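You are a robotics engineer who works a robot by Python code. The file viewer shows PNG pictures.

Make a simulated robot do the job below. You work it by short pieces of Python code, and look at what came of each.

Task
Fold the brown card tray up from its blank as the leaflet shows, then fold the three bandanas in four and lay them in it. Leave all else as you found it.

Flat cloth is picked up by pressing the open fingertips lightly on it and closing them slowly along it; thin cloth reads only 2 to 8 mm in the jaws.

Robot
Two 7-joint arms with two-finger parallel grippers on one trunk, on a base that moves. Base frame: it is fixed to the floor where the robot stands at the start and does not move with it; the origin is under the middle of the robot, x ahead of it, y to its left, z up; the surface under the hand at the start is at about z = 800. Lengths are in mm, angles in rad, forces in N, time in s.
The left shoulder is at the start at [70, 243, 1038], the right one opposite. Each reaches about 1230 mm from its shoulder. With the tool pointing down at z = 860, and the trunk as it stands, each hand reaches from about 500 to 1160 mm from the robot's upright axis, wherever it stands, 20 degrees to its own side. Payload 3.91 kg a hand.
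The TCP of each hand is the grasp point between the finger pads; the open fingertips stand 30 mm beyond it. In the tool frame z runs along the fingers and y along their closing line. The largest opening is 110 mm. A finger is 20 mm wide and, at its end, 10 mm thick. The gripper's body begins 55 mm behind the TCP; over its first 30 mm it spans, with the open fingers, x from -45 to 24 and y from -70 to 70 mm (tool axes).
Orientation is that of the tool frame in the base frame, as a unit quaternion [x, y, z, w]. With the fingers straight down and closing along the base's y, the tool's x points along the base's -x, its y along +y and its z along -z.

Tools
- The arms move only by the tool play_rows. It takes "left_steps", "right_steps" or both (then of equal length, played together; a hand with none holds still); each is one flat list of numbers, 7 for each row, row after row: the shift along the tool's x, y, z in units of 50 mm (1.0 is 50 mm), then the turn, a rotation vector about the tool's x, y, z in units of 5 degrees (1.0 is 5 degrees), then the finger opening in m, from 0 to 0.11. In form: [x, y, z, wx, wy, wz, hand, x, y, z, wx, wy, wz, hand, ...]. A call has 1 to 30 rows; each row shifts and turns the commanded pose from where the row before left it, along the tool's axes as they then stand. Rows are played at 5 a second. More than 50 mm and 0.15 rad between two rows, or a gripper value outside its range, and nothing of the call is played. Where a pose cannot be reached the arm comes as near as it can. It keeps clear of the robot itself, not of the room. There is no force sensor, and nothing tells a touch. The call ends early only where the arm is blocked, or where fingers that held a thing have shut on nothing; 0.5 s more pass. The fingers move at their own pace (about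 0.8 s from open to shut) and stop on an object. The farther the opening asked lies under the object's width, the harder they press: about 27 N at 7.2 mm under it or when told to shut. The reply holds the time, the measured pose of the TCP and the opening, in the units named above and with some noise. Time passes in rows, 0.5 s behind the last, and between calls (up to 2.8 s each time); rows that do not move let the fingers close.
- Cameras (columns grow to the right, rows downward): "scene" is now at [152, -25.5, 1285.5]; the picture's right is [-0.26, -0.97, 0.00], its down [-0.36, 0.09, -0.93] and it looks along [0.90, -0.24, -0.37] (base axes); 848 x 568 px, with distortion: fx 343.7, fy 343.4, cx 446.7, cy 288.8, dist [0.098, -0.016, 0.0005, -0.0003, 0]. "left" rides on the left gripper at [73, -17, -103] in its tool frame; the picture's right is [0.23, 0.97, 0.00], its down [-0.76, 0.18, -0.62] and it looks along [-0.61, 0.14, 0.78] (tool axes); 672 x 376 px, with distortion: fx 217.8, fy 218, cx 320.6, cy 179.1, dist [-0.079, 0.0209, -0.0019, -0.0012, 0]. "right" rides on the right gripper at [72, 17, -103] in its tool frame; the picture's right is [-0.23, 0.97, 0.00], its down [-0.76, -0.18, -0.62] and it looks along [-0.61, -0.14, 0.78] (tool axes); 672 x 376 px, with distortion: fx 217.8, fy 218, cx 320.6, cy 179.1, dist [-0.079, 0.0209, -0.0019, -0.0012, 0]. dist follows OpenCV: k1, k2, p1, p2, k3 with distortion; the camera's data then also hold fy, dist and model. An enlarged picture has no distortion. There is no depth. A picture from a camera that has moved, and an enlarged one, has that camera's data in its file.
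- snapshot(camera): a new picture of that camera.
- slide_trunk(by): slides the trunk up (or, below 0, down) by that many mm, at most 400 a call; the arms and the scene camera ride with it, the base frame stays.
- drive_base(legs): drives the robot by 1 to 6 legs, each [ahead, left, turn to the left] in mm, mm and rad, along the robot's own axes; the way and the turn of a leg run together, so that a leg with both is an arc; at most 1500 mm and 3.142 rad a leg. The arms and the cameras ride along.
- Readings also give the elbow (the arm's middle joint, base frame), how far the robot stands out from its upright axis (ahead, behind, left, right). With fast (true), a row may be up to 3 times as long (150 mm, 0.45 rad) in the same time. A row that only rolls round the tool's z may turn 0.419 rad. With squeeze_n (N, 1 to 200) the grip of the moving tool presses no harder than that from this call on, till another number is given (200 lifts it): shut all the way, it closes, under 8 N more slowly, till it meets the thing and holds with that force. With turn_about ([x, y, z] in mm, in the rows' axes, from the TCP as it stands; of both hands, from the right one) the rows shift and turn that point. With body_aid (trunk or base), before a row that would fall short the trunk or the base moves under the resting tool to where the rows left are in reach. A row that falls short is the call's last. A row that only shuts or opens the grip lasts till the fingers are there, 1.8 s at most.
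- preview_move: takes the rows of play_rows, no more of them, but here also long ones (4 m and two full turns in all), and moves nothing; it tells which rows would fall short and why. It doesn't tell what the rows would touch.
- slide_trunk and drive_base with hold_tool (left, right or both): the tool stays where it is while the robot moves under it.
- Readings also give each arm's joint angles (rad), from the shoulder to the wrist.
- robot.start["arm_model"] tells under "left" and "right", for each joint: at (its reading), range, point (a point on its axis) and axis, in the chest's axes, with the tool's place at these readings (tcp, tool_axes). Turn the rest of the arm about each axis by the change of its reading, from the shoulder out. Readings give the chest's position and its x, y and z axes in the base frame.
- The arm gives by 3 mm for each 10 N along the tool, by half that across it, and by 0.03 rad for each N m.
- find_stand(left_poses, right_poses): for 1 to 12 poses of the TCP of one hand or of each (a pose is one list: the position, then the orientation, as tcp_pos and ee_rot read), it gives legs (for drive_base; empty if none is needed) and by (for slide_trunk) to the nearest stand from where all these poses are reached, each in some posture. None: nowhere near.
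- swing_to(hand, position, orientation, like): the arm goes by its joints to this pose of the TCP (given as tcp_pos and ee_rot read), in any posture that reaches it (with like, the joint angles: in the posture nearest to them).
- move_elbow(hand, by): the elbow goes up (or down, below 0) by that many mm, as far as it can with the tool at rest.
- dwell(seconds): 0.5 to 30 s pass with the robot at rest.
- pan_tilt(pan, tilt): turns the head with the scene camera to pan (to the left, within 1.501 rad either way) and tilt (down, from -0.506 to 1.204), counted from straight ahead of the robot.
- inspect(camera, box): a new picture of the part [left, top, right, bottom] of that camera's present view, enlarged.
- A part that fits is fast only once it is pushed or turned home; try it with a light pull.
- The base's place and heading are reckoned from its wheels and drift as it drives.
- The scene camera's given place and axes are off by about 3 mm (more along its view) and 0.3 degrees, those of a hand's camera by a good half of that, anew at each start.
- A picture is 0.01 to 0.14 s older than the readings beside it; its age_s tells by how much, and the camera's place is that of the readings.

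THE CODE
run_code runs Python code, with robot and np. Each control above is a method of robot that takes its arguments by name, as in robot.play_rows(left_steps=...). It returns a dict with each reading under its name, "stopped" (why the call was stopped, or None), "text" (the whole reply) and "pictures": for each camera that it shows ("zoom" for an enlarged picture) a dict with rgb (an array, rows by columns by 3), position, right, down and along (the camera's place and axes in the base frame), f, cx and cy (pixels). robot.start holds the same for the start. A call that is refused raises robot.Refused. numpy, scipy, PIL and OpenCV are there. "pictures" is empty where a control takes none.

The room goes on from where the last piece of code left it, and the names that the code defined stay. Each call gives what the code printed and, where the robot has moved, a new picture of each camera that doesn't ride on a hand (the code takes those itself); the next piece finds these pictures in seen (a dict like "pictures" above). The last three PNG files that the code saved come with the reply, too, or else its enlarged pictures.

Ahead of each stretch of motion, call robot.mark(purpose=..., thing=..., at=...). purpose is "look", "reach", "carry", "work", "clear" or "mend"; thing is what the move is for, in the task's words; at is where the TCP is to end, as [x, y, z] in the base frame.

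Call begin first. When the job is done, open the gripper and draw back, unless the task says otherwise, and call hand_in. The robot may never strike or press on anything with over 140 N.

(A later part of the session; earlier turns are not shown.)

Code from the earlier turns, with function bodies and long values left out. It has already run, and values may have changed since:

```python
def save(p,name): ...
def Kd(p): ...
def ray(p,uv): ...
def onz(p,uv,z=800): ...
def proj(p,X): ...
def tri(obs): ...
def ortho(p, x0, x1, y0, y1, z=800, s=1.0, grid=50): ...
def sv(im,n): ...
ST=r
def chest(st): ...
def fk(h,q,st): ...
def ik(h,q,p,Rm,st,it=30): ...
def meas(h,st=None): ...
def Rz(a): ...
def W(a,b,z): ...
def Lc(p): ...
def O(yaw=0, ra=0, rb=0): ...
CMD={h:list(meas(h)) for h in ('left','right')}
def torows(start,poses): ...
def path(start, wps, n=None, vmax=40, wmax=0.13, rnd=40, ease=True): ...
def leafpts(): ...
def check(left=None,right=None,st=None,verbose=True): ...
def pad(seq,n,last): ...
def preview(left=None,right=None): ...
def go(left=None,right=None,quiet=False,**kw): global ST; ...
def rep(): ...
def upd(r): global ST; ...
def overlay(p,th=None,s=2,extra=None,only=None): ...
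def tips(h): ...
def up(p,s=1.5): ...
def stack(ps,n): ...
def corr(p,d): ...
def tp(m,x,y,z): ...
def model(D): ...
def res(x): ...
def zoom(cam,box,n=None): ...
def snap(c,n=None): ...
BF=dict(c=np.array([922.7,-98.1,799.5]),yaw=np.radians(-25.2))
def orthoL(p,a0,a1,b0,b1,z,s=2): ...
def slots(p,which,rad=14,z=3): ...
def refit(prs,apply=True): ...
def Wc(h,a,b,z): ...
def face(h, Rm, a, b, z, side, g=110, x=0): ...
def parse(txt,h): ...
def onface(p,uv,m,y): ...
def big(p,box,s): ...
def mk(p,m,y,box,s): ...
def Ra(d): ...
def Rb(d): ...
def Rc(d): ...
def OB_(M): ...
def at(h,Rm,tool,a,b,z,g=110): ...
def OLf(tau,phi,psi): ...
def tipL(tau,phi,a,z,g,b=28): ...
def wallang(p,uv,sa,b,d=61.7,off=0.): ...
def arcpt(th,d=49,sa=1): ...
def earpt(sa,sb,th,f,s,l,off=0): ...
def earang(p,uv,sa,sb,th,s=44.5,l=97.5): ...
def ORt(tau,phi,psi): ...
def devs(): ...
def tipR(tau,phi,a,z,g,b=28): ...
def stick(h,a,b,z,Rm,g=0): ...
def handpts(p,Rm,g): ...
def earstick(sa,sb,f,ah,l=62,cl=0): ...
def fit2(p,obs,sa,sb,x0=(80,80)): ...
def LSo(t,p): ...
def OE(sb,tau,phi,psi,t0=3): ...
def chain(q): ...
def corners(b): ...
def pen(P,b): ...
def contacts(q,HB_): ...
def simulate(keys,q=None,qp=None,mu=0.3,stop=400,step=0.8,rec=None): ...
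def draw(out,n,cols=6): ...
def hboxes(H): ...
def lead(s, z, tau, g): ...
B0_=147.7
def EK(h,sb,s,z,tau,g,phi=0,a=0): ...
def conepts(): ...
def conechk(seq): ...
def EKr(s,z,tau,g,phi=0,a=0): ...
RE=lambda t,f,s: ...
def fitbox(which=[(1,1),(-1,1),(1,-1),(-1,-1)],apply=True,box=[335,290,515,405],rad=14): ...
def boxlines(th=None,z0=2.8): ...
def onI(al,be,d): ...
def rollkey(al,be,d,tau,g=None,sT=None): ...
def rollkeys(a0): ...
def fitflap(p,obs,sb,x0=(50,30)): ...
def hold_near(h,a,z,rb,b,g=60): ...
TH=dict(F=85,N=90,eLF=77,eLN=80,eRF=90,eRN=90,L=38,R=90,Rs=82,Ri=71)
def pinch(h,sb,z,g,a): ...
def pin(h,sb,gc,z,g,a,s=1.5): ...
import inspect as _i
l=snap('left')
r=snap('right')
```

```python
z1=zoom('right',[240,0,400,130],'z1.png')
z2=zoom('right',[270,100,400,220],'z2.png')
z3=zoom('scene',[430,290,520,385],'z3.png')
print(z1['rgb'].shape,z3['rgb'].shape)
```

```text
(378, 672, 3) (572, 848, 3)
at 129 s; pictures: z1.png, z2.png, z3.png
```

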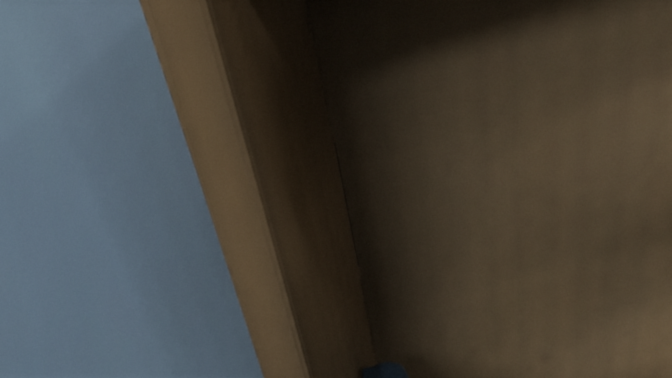

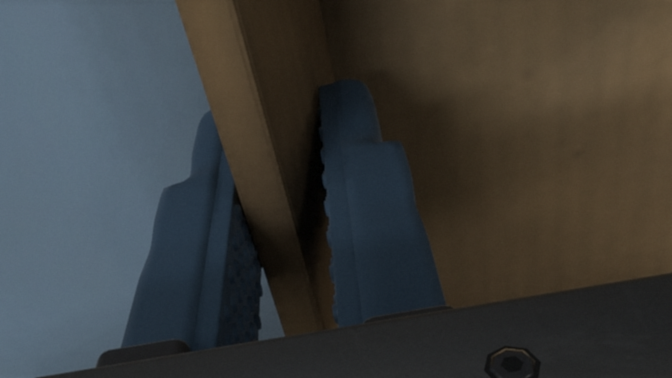

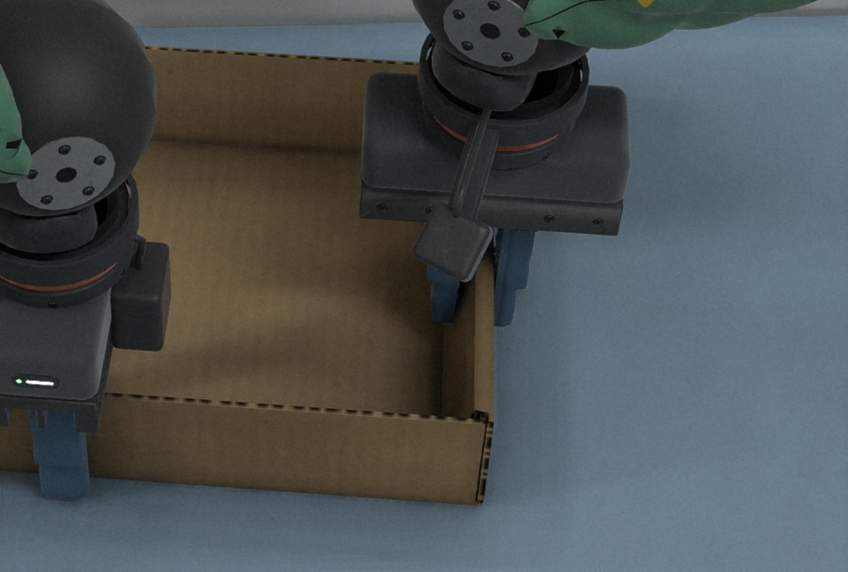

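```python
A=-12
seq=[EKr(2,26,0,26,0,A),EKr(2,17,0,30,0,A),EKr(2,9,0,33,0,A),EKr(2,6,0,33,0,A),EKr(2,6,0,33,0,A),
     pin('right',-1,27,6,22,A),pin('right',-1,23,6.5,8,A),pin('right',-1,21,6.5,8,A),pin('right',-1,21,6.5,8,A)]
c=check(None,seq)
robot.mark(purpose='work',thing="the tray's right inner wall",at=list(map(float,seq[-1][0])))
if min(c['hands'],c['wall'],c['leafR'])>10:
    go(None,seq);print(devs())
    r=snap('right');sv(up(r,2),'r.png');z3=zoom('scene',[430,290,520,385],'z3.png')
```

```text
9 rows {'wall': 176, 'leafL': 132, 'leafR': 223, 'hands': 49, 'arms': 69, 'err': 0}
  left q [1.29, 0.54, -1.92, 1.68, 1.29, -1.14, -0.42] elbow [ 842.8  402.3 1241.1]
  right q [1.49, 0.46, -2.19, 1.59, -1.67, 0.92, -1.88] elbow [ 591.6 -510.7 1329.6]
left loc [-82.9  37.1  33.1] dev [-0.3 -0.9 10.8] rot [ 0.1 -1.1 -0. ] gap 38.2 q [1.31, 0.56, -1.92, 1.73, 1.26, -1.14, -0.39] elb [840.0, 410.0, 1251.0]
right loc [ -11.9 -140.4   36.2] dev [-2.1 -0.6  1.6] rot [ 0.5 -0.1 -0.1] gap 14.4 q [1.5, 0.47, -2.19, 1.62, -1.69, 0.92, -1.85] elb [584.0, -517.0, 1334.0]
t 130.8 chest [198.1, 88.5, 1388.2]
{'left': array([ 1.5, -1.9,  8.9]), 'right': array([ 0.1, -1.7, -0.3])}
at 132 s; pictures: scene, r.png, z3.png
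```

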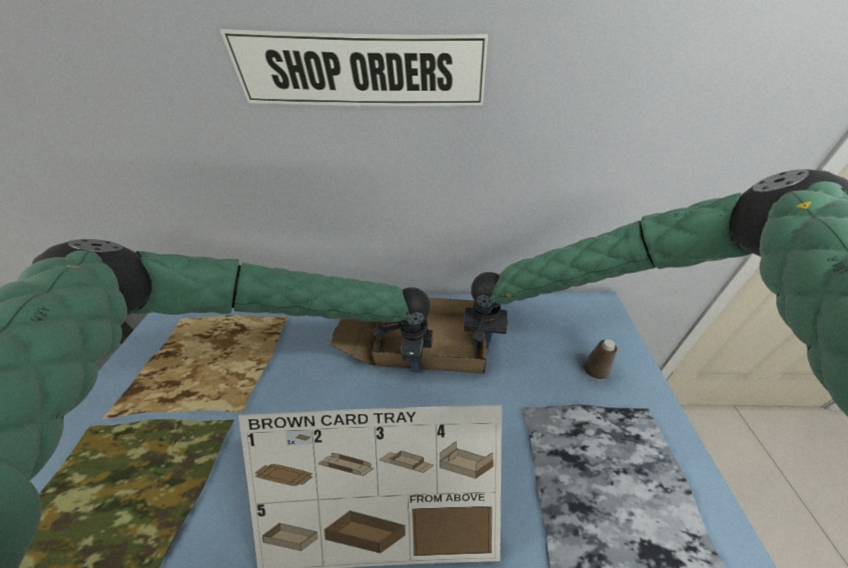

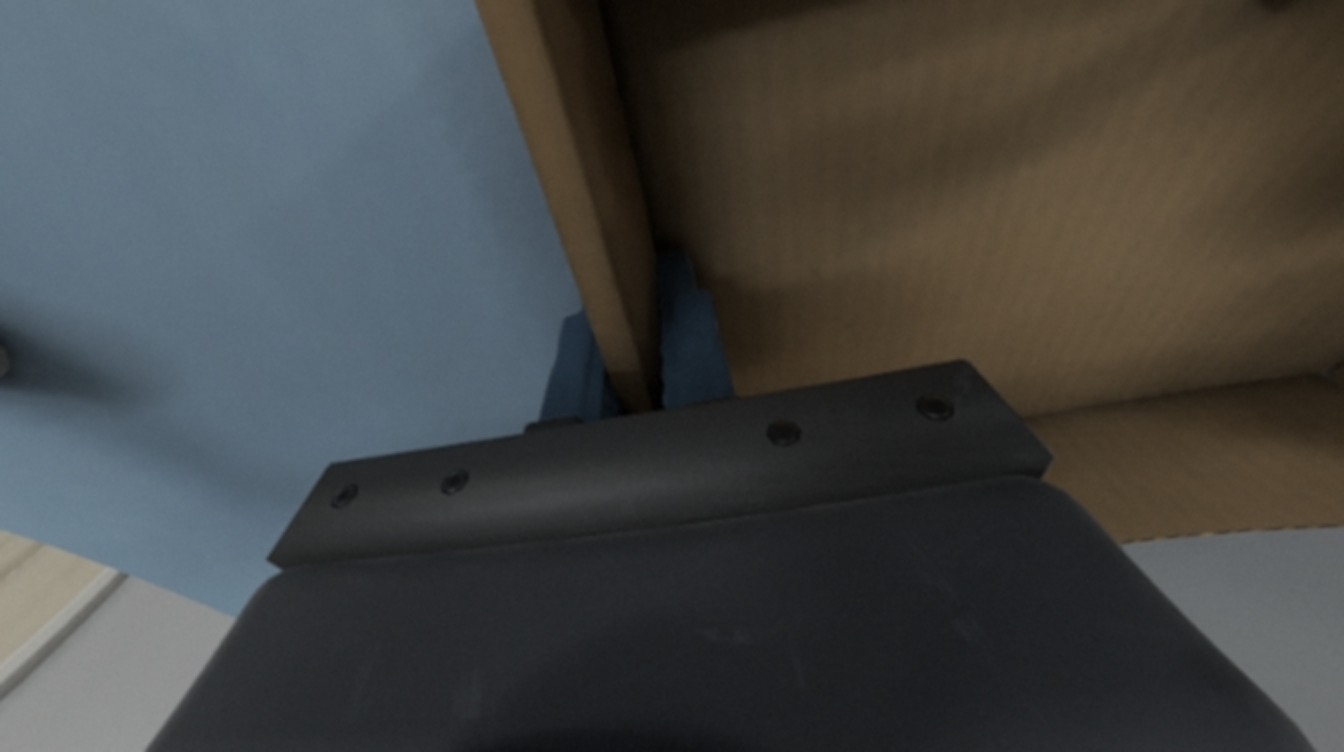

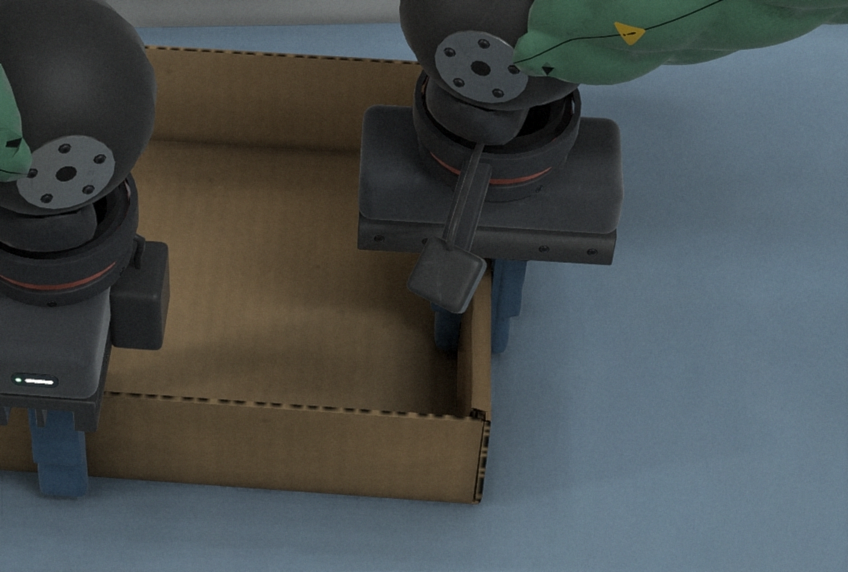

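```python
seq=[pin('right',-1,12,6.5,0,A),pin('right',-1,7,6.5,0,A),pin('right',-1,7,6.5,0,A)]
robot.mark(purpose='work',thing="the tray's right inner wall",at=list(map(float,seq[-1][0])))
go(None,seq);print(devs())
r=snap('right');sv(up(r,2),'r.png');z3=zoom('scene',[455,320,510,380],'z3.png');z1=zoom('right',[230,0,400,140],'z1.png')
```

```text
left loc [-82.9  37.3  33.1] dev [-0.3 -0.6 10.8] rot [-0.  -1.1 -0. ] gap 38.2 q [1.3, 0.56, -1.92, 1.73, 1.26, -1.14, -0.39] elb [840.0, 410.0, 1251.0]
right loc [ -11.8 -143.    36.2] dev [-2.   3.8  1.6] rot [ 0.   0.  -0.1] gap 8.8 q [1.5, 0.47, -2.19, 1.62, -1.69, 0.93, -1.85] elb [583.0, -518.0, 1335.0]
t 132.3 chest [199.0, 89.5, 1388.2]
{'left': array([ 1.5, -1.6,  8.9]), 'right': array([ 0.2,  2.7, -0.3])}
at 132 s; pictures: scene, r.png, z3.png, z1.png
```

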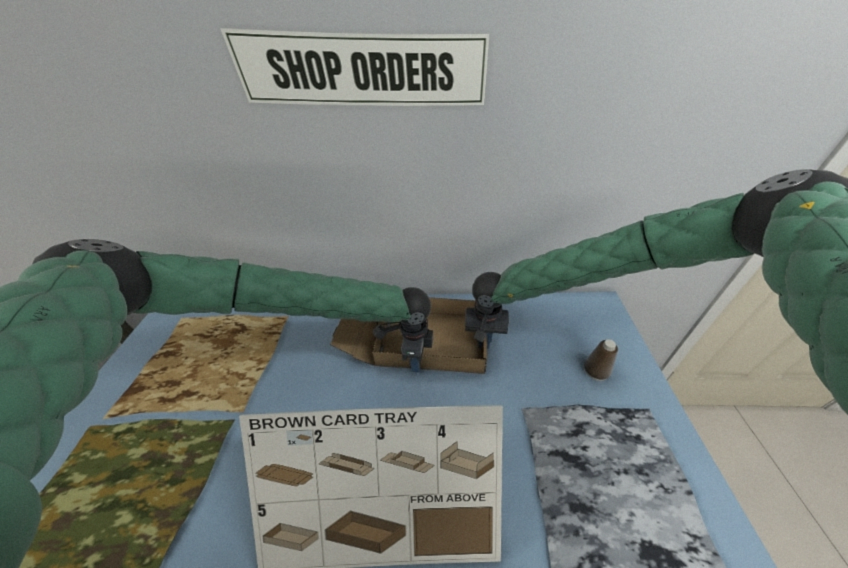

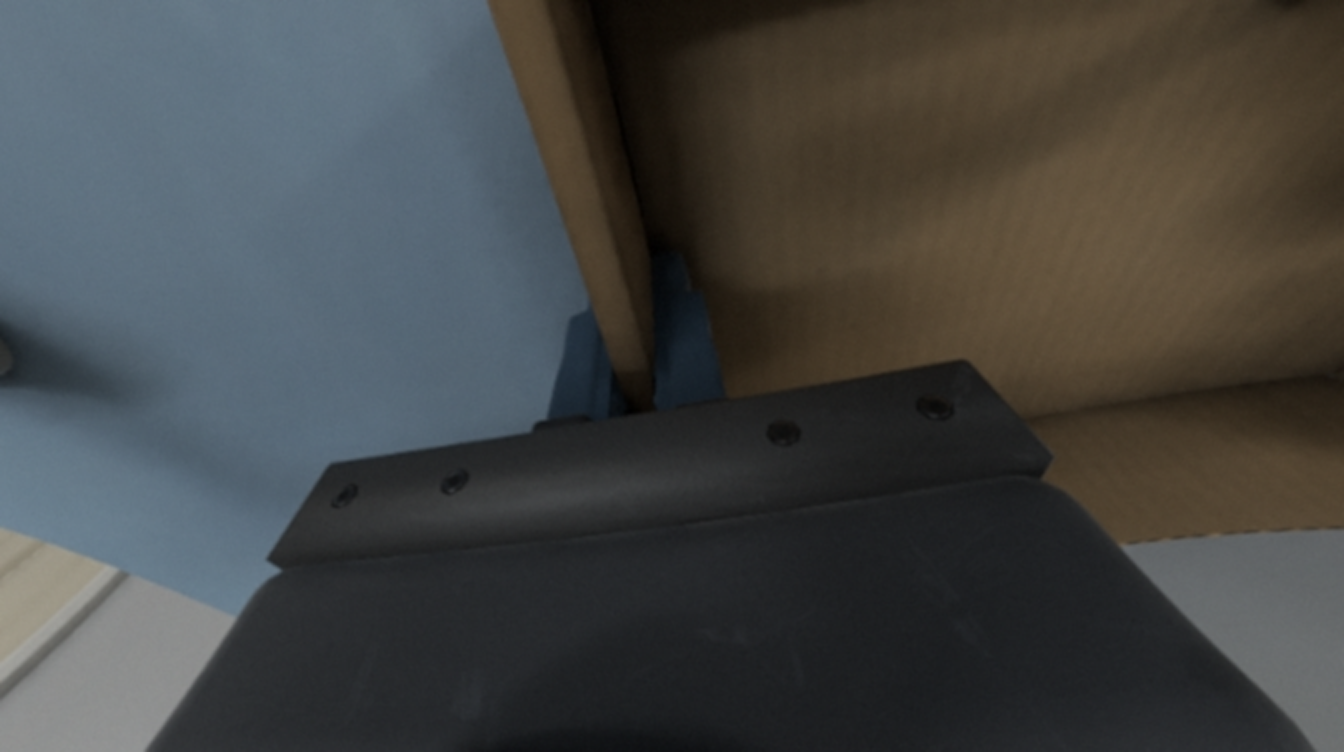

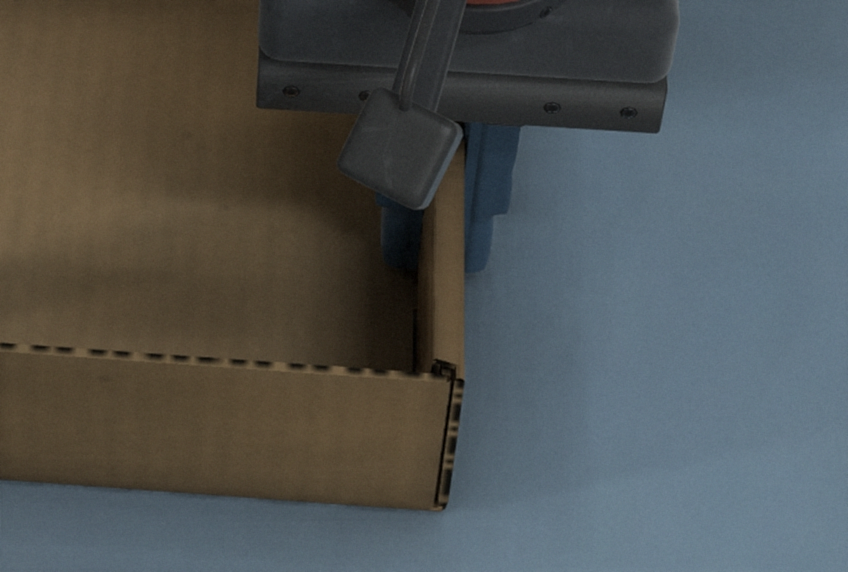

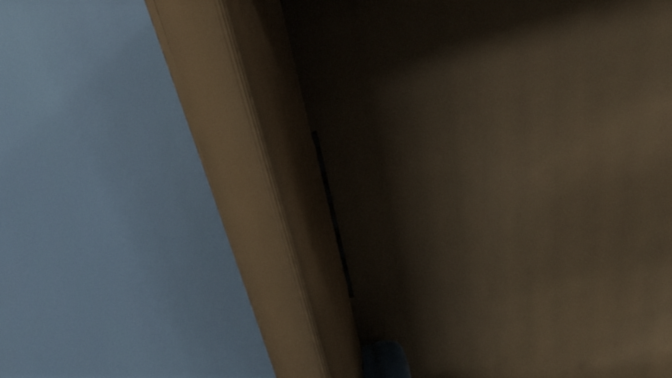

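```python
def enh(p,g=0.6,gain=1.0):
    f=p['rgb'].astype(float)/255; f=f/np.percentile(f,99); return (np.clip(f**g*gain,0,1)*255).astype(np.uint8)
za=zoom('scene',[472,345,500,375]);sv(enh(za),'za.png')
zb=zoom('right',[280,30,340,120]);sv(enh(zb),'zb.png')
zc=zoom('right',[280,130,370,215]);sv(enh(zc),'zc.png')
```

```text
at 132 s; pictures: za.png, zb.png, zc.png
```

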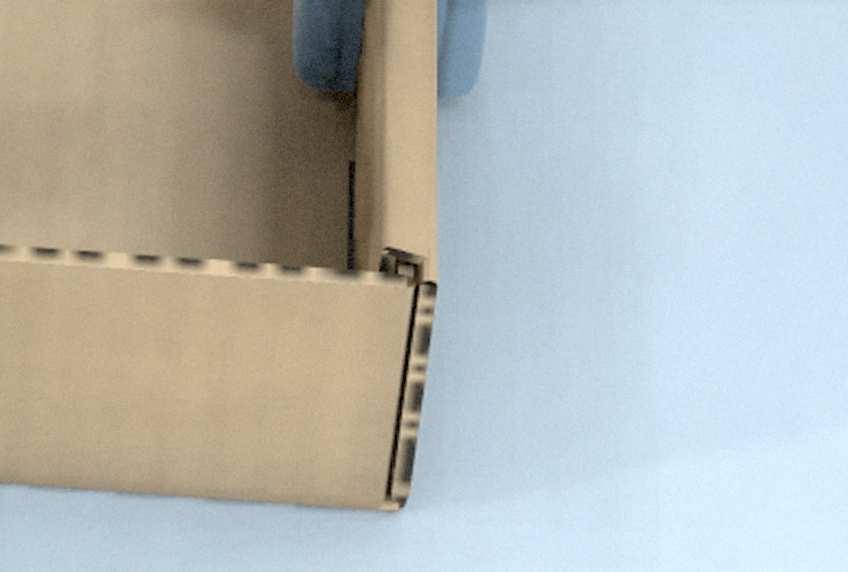

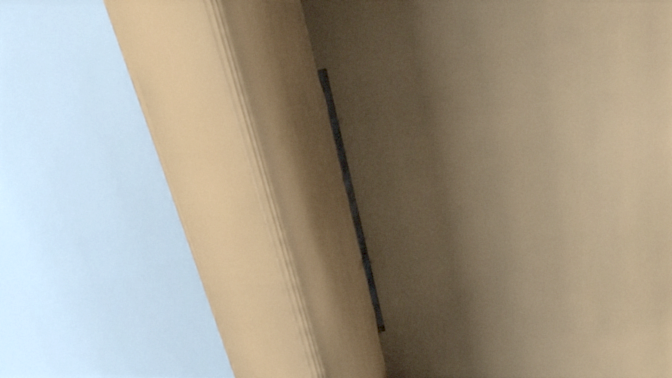

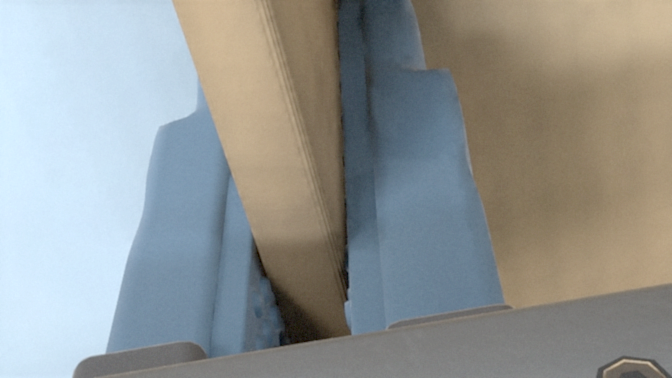

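```python
seq=[pin('right',-1,7.5,1,0,A),pin('right',-1,7.5,-4,0,A),pin('right',-1,7.5,-7,0,A)]
robot.mark(purpose='work',thing="the tabs of the tray's right end",at=list(map(float,seq[-1][0])))
go(None,seq);print(devs())
za=zoom('scene',[472,345,500,375]);sv(enh(za),'za.png')
zb=zoom('right',[280,30,340,120]);sv(enh(zb),'zb.png')
```

```text
left loc [-83.   37.4  33.1] dev [-0.5 -0.6 10.8] rot [-0.  -1.1 -0. ] gap 38.6 q [1.3, 0.56, -1.92, 1.72, 1.26, -1.14, -0.39] elb [840.0, 409.0, 1250.0]
right loc [ -11.8 -143.1   34.7] dev [-2.   3.5 13.6] rot [ 0.2 -0.2 -0.2] gap 9.1 q [1.5, 0.47, -2.18, 1.61, -1.69, 0.92, -1.85] elb [583.0, -517.0, 1331.0]
t 133.2 chest [195.0, 90.6, 1388.7]
{'left': array([ 1.3, -1.6,  8.9]), 'right': array([ 0.2,  2.4, 11.7])}
at 133 s; pictures: scene, za.png, zb.png
```

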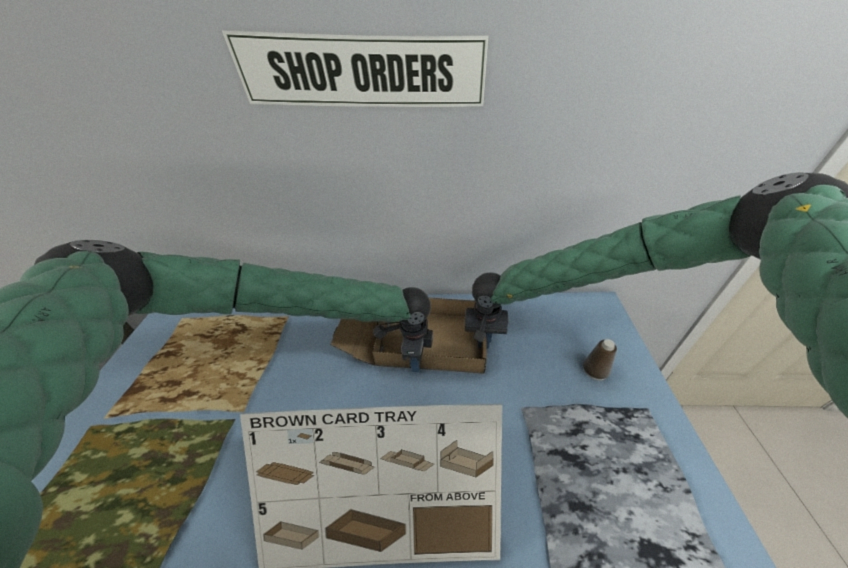

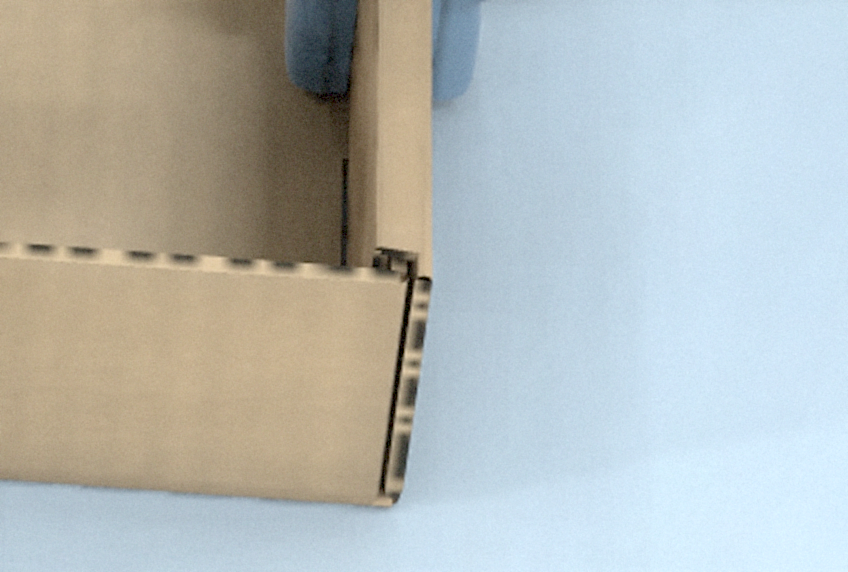

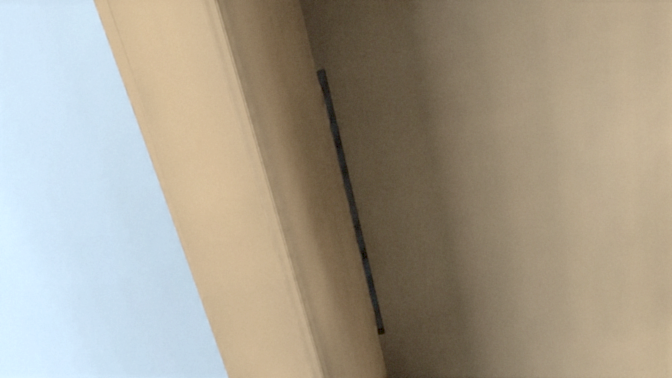

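```python
for k in rollkeys(38): print(np.round(k,1))
seq=[pin('right',-1,11,5,6,A),pin('right',-1,11,8,24,A),pin('right',-1,11,25,30,A),pin('right',-1,11,55,30,A),pin('right',-1,14,82,30,A)]
c=check(None,seq)
robot.mark(purpose='clear',thing="the tray's right end",at=list(map(float,seq[-1][0])))
go(None,seq);print(devs())
za=zoom('scene',[440,315,520,380]);sv(enh(za,0.8),'za.png')
r=snap('right');sv(up(r,2),'r.png')
```

```text
[142.7  62.4  26.   24. ]
[137.1  52.3  29.   24. ]
[128.   51.8  33.   26. ]
[105.8  67.6  36.   30. ]
[81.3 78.9 38.  36. ]
[58.4 78.8 39.  44. ]
[36.1 70.9 40.  51. ]
[22.  61.5 39.  55. ]
[ 8.  61.5 35.  54.6]
[ 5.  58.1 30.  54.3]
[ 4.  55.1 24.  54.4]
[ 3.  51.3 17.  53.1]
[ 2.5 45.9 10.  51.1]
[ 2.  39.1  4.  46.6]
[ 1.5 31.7  0.  39.1]
[ 1.5 24.7  0.  30.5]
[ 1.5 20.2  0.  21.5]
[ 1.5 19.   0.   9.6]
5 rows {'wall': 177, 'leafL': 130, 'leafR': 223, 'hands': 56, 'arms': 79, 'err': 0}
  left q [1.28, 0.54, -1.92, 1.67, 1.29, -1.14, -0.43] elbow [ 838.8  401.8 1241.5]
  right q [1.58, 0.5, -2.16, 1.67, -1.62, 0.99, -1.88] elbow [ 574.3 -528.1 1375.1]
left loc [-82.8  37.4  33.1] dev [-0.2 -0.6 10.8] rot [-0.  -1.1 -0. ] gap 38.2 q [1.31, 0.56, -1.92, 1.73, 1.26, -1.15, -0.39] elb [841.0, 411.0, 1250.0]
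right loc [ -12.3 -142.9  112.1] dev [-2.5  0.4  2. ] rot [0.1 0.  0.3] gap 30.1 q [1.6, 0.51, -2.16, 1.71, -1.64, 0.99, -1.85] elb [571.0, -535.0, 1381.0]
t 135.3 chest [198.1, 89.0, 1385.4]
{'left': array([ 1.6, -1.6,  8.9]), 'right': array([-0.3, -0.7,  0.1])}
at 135 s; pictures: scene, za.png, r.png
```

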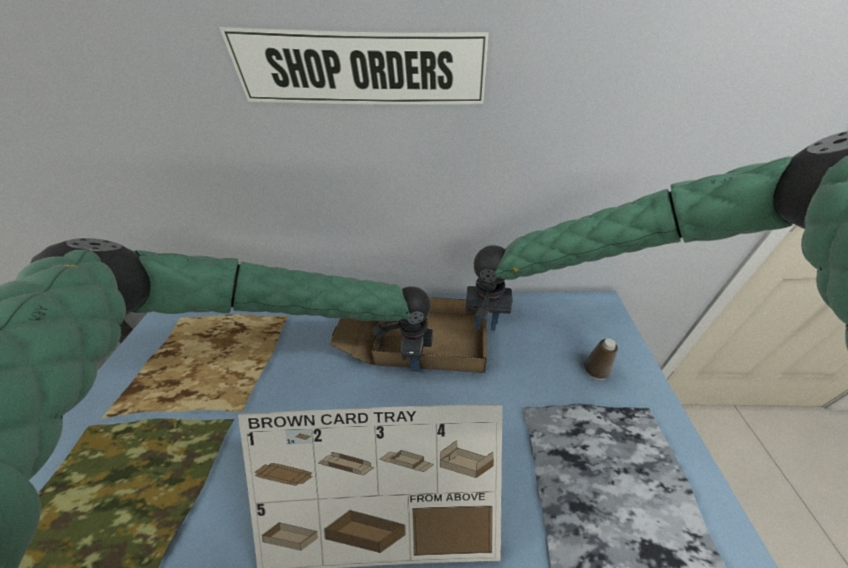

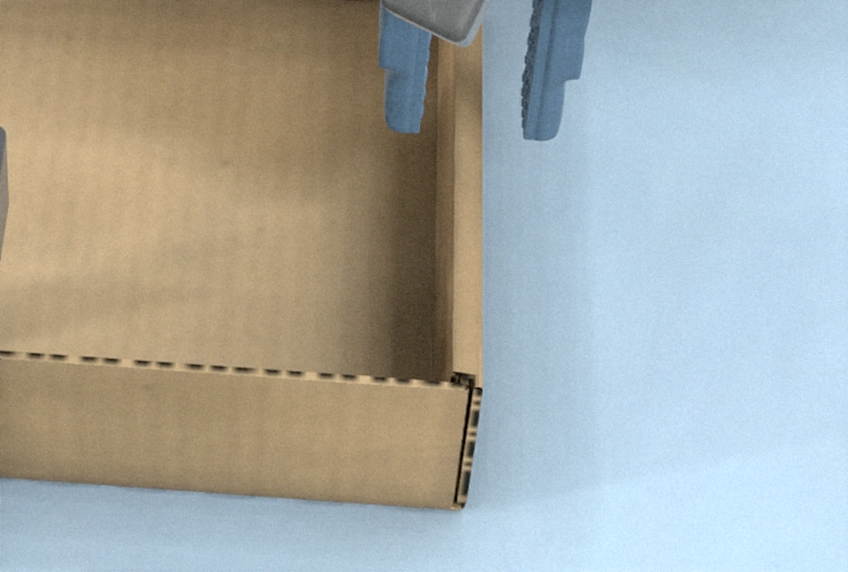

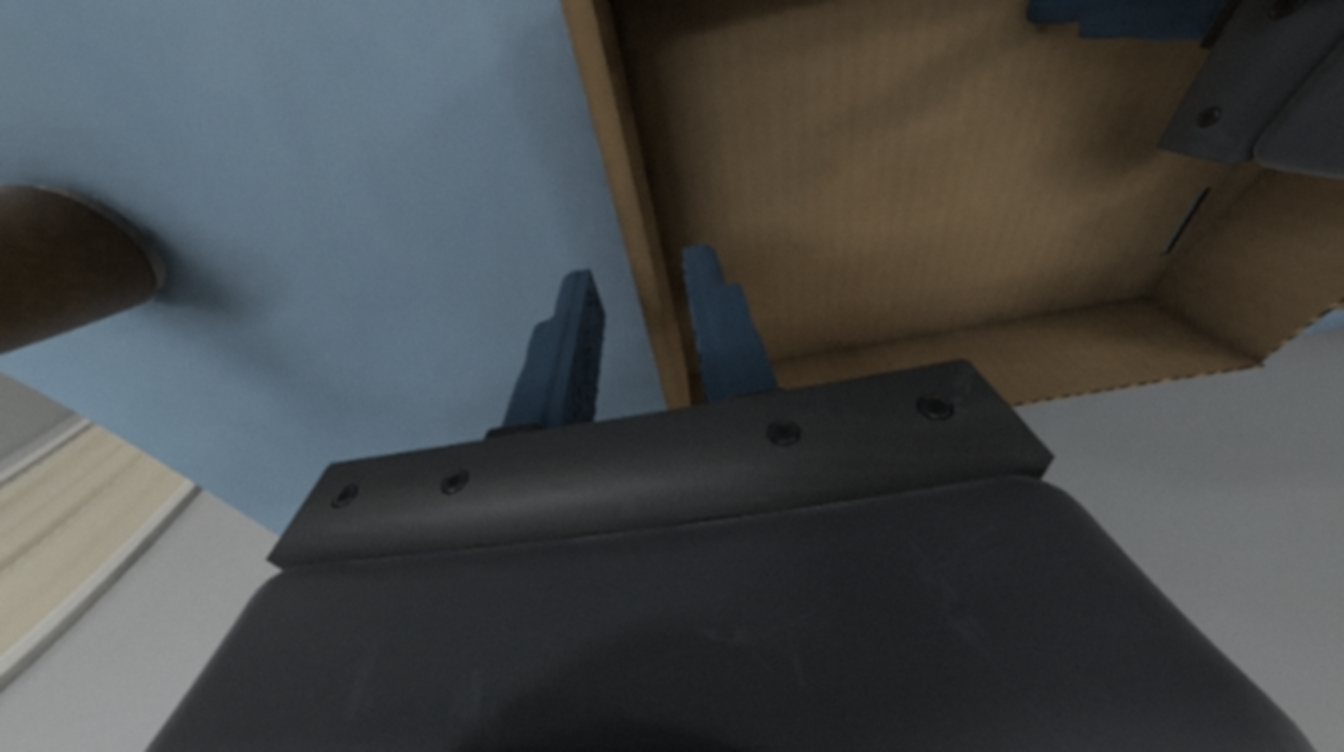

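```python
def EKl(s,z,tau,g,phi=0,a=0): return EK('left',1,s,z,tau,g,phi,a)
k0=rollkeys(38)[0]
L0=CMD['left']
up1=(L0[0]+[0,0,14],L0[1],0.040)
up2=(L0[0]+Rz(BF['yaw'])@[-3,0,100],L0[1],0.046)
mid=at('left',O(-45,0,0),(0,0,30),-35,175,125,34)
pre=EKl(k0[0]+14,k0[1]+52,24,24)
pre2=EKl(k0[0]+8,k0[1]+22,26,24)
Ls=[up1]+path(up1,[up2,mid,pre,pre2],vmax=38,wmax=0.12,rnd=30)
Rr=path(CMD['right'],[stick('right',-4,-120,92,O(0),30),stick('right',0,-45,72,O(0),30),stick('right',0,-32,30,O(0),30),stick('right',0,-32,6,O(0),30)],vmax=30,rnd=25)+[stick('right',0,-32,-1,O(0),30),stick('right',0,-32,-6.5,O(0),30)]
Rs=[tuple(CMD['right'])]*(len(Ls)-len(Rr))+Rr
print(len(Ls),len(Rr))
c=check(Ls,Rs)
for p in Ls: print(Lc(p[0]+p[1]@[0,0,30]),end=' ')
print(preview(Ls,Rs))
```

```text
20 10
20 rows {'wall': 112, 'leafL': 136, 'leafR': 211, 'hands': 56, 'arms': 79, 'err': 0}
  left q [1.23, 0.94, -1.65, 1.5, 1.84, -1.02, 0.33] elbow [ 768.9  597.1 1266.6]
  right q [1.45, 0.28, -2.14, 1.44, -1.62, 0.96, -1.85] elbow [ 642.8 -431.9 1301.4]
[-83.9  38.    6.3] [-84.5  38.   24.7] [-85.8  38.   61.3] [-84.8  43.   90. ] [-77.8  61.   97.5] [-69.9  81.  102. ] [-62.  100.9 106.6] [-54.1 120.9 111.1] [-46.2 140.9 115.6] [-38.4 160.9 120.1] [-32.  179.3 122.5] [-27.7 195.1 121.7] [-23.4 210.7 120.8] [-18.9 226.3 120. ] [-14.3 241.9 119.2] [ -9.5 257.6 118.6] [ -4.5 273.3 118. ] [  0.3 287.3 114.9] [  1.7 288.6  99.4] [  1.8 286.6  87.8] every row is in reach
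None
at 135 s; pictures: scene
```

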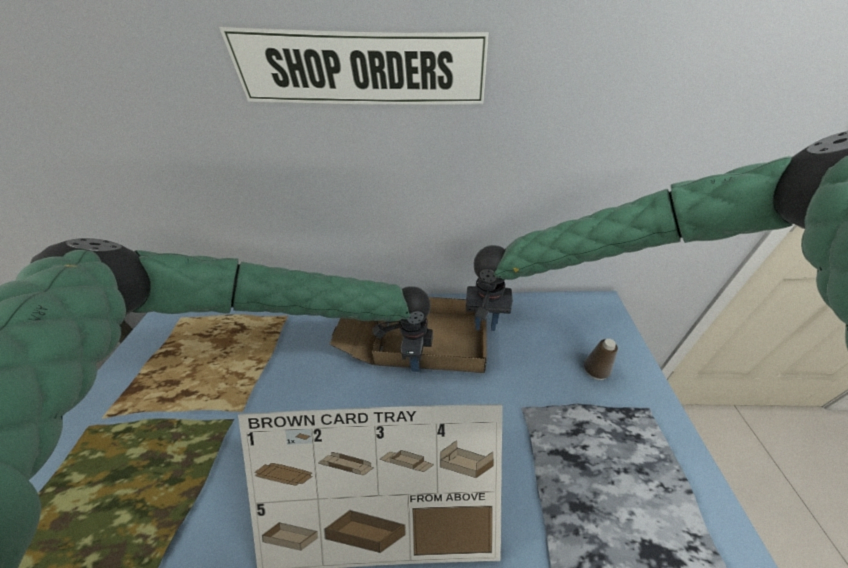

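```python
robot.mark(purpose='reach',thing="the tray's left end flap",at=list(map(float,Ls[-1][0])))
go(Ls,Rs);print(devs())
Z=zoom('scene',[320,290,515,400]);sv(Z['rgb'],'z.png')
l=snap('left');sv(up(l,2),'l.png')
r=snap('right');sv(up(r,2),'r.png')
```

```text
left loc [  0.1 301.2 116.6] dev [-1.7  1.4  1.8] rot [ 0.3 -0.3  0.1] gap 24.2 q [1.24, 0.95, -1.66, 1.54, 1.83, -1.01, 0.35] elb [763.0, 604.0, 1275.0]
right loc [  0.5 -31.4  33. ] dev [-1.7  1.7 11.4] rot [-0.   0.1  0.3] gap 30.1 q [1.47, 0.29, -2.15, 1.48, -1.63, 0.96, -1.83] elb [640.0, -438.0, 1316.0]
t 139.9 chest [198.2, 92.7, 1386.6]
{'left': array([ 0.1,  0.4, -0.1]), 'right': array([0.5, 0.6, 9.5])}
at 140 s; pictures: scene, z.png, l.png, r.png
```

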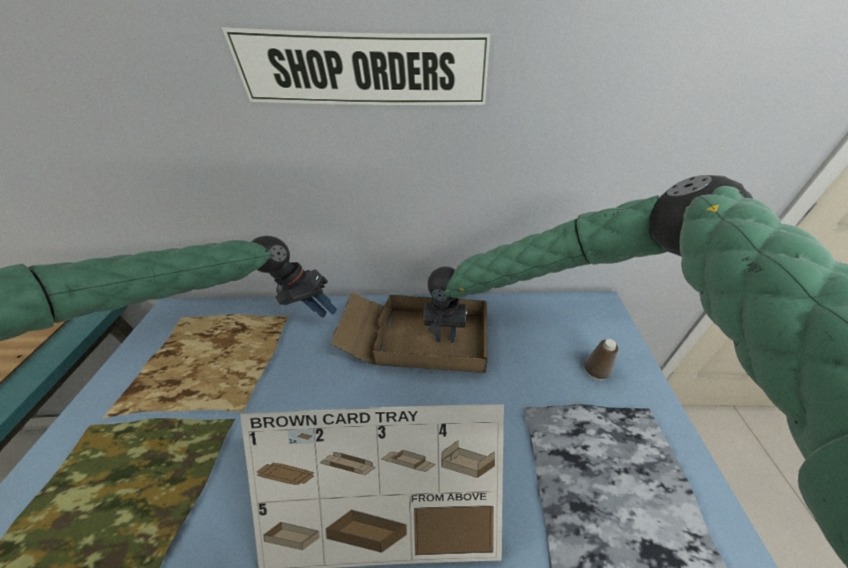

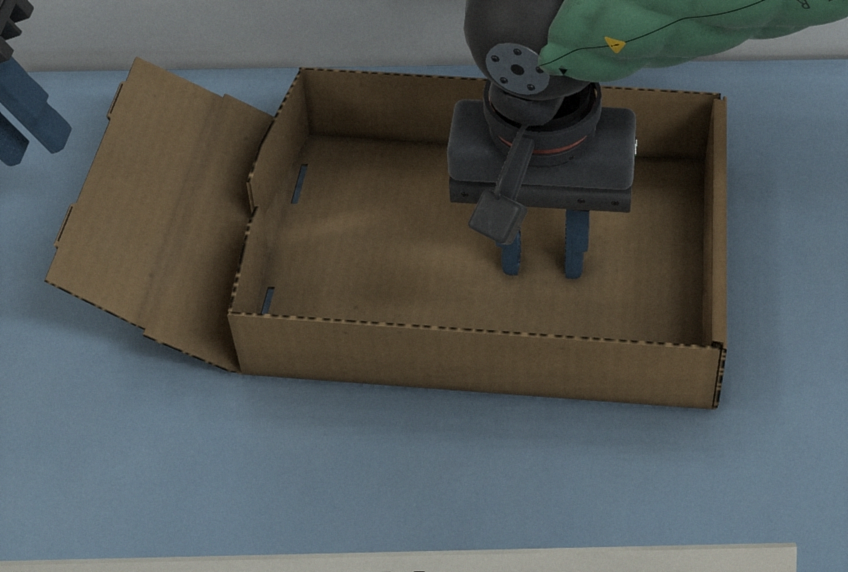

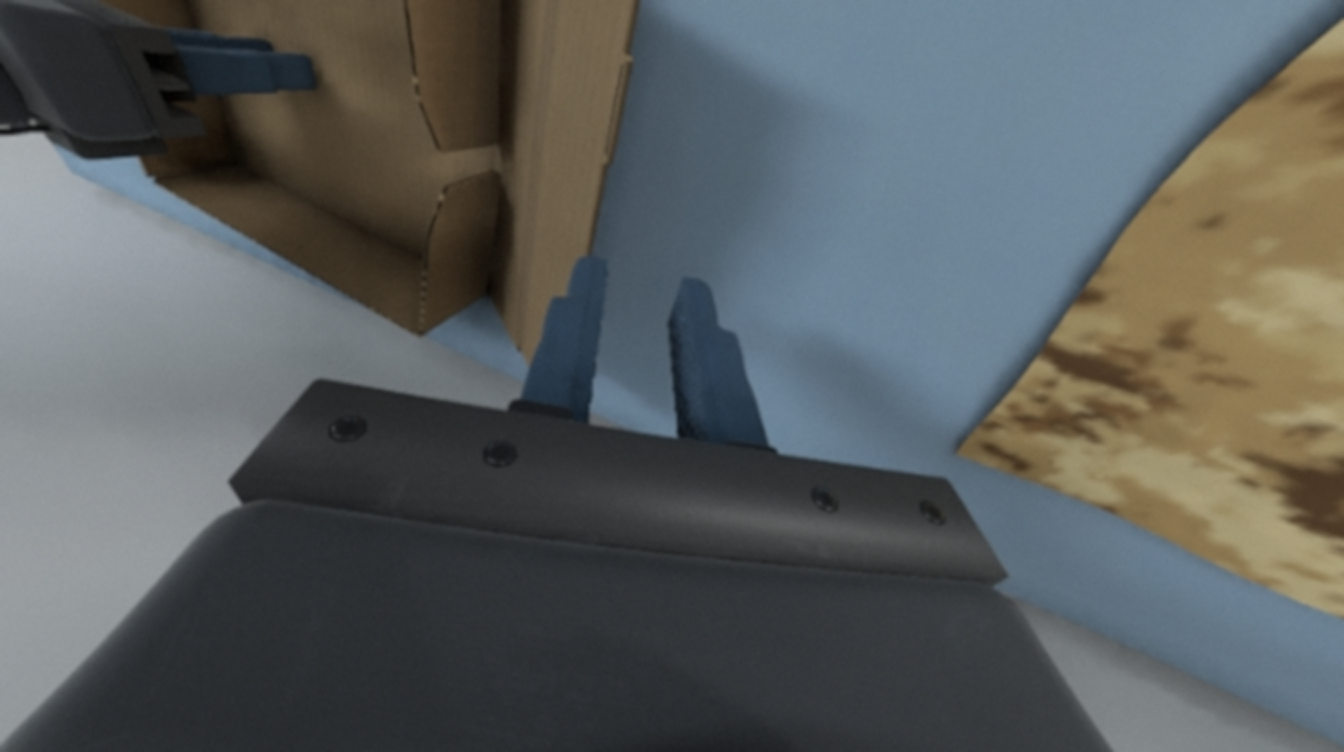

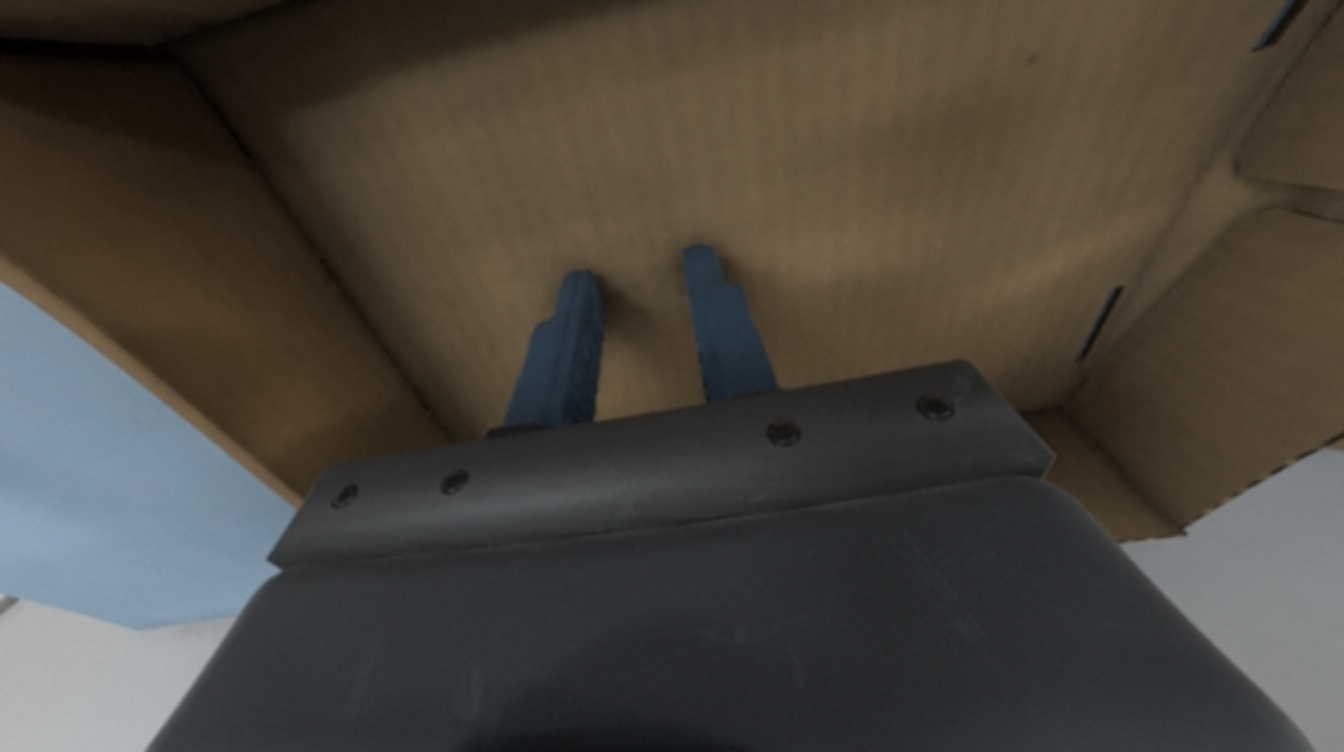

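```python
print(TH)
prs=slots(Z,[(1,1)])
th=dict(TH);th.update(F=89,N=89,eLF=77,eLN=77,eRF=90,eRN=90,L=38,R=90,Rs=90,Ri=90,Ls=0,Li=0)
sv(overlay(Z,th,1.5),'o.png')
sv(overlay(r,th,2),'o2.png')
sv(overlay(l,th,2),'o3.png')
```

```text
{'F': 85, 'N': 90, 'eLF': 77, 'eLN': 80, 'eRF': 90, 'eRN': 90, 'L': 38, 'R': 90, 'Rs': 82, 'Ri': 71}
slot 1 1 [ 57.8 142.9 176.6  36.3]
at 140 s; pictures: o.png, o2.png, o3.png
```

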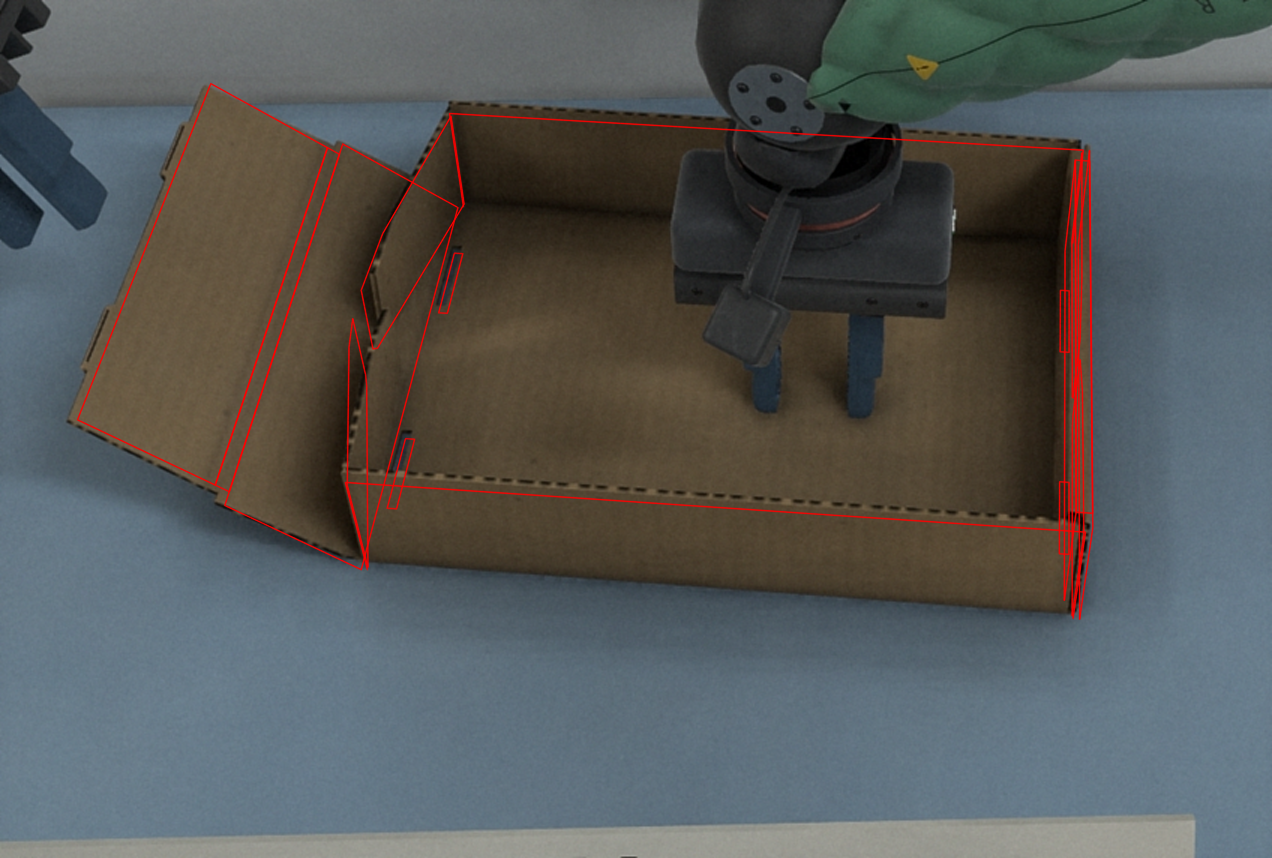

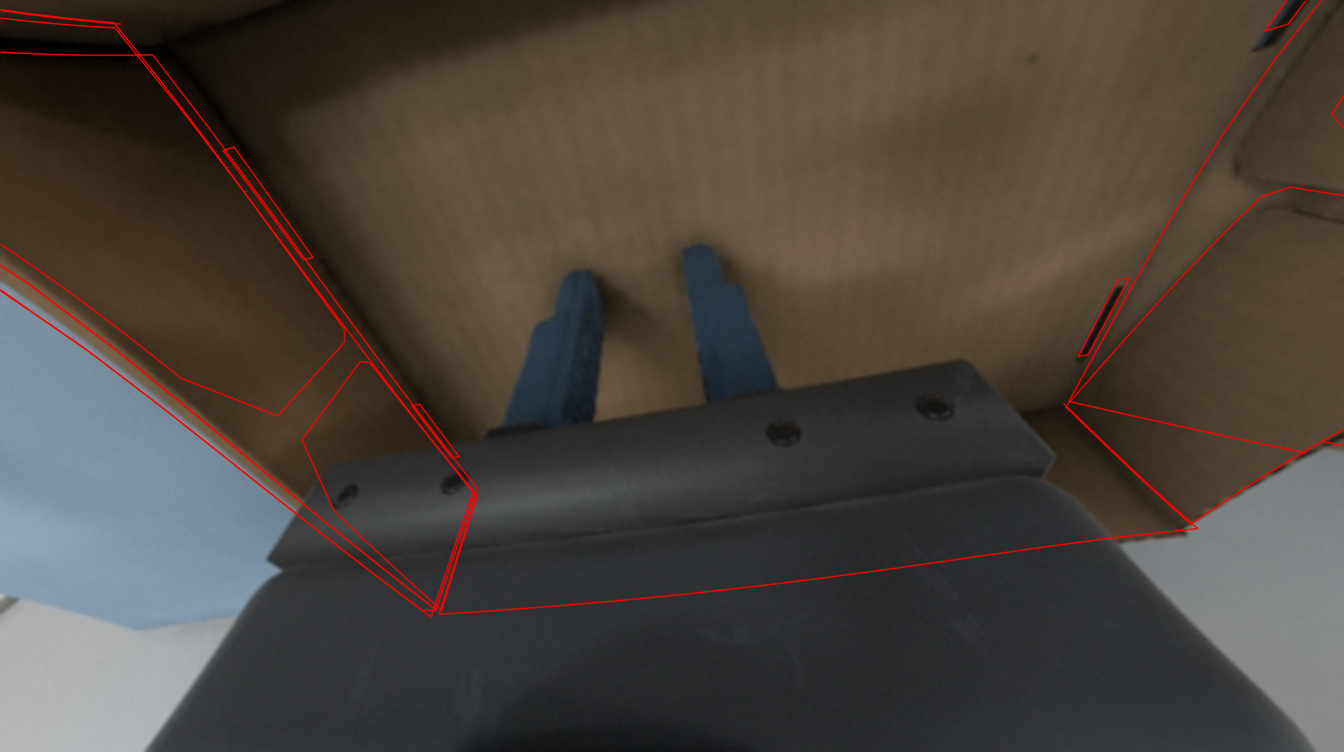

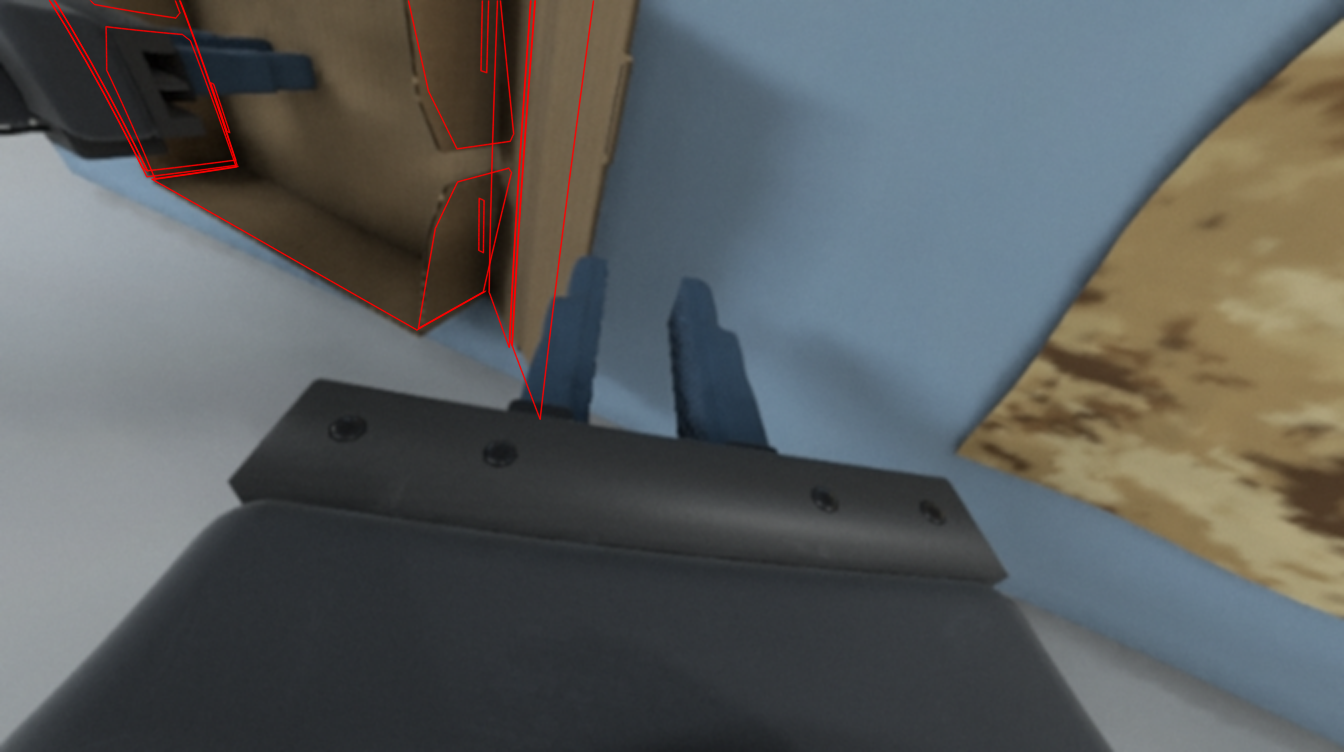

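```python
BF['c']=W(4,1.6,0)
# flap end edge from left camera & scene
def sz_line(p,uv):
    o=Lc(p['position']);v=ray(p,np.array(uv,float))@Rz(BF['yaw']);return o[1:],v[:,1:]
o1,v1=sz_line(l,(np.array([[638,5],[632,45],[602,185],[593,245]])+.5)/2-.5)
o2,v2=sz_line(Z,[[133,64],[104,135],[80,192],[47,277]])
v1=v1/np.linalg.norm(v1,axis=1)[:,None];v2=v2/np.linalg.norm(v2,axis=1)[:,None]
print(v1,v2)
t=np.linalg.solve(np.c_[v1.mean(0),-v2.mean(0)],o2-o1);e=o1+t[0]*v1.mean(0)
print(e,'s',e[0]-B0_,np.degrees(np.arctan2(e[1]-1.5,e[0]-B0_)),np.hypot(e[1]-1.5,e[0]-B0_))
th.update(L=34,eLF=81,eLN=83)
sv(overlay(Z,th,1.5),'o.png');sv(overlay(l,th,2),'o3.png')
```

```text
[[-0.4 -0.9]
 [-0.4 -0.9]
 [-0.5 -0.9]
 [-0.5 -0.9]] [[ 0.4 -0.9]
 [ 0.4 -0.9]
 [ 0.4 -0.9]
 [ 0.4 -0.9]]
[257.4  71.1] s 109.7379987885326 32.40127431298783 129.97266159797047
at 140 s; pictures: o.png, o3.png
```

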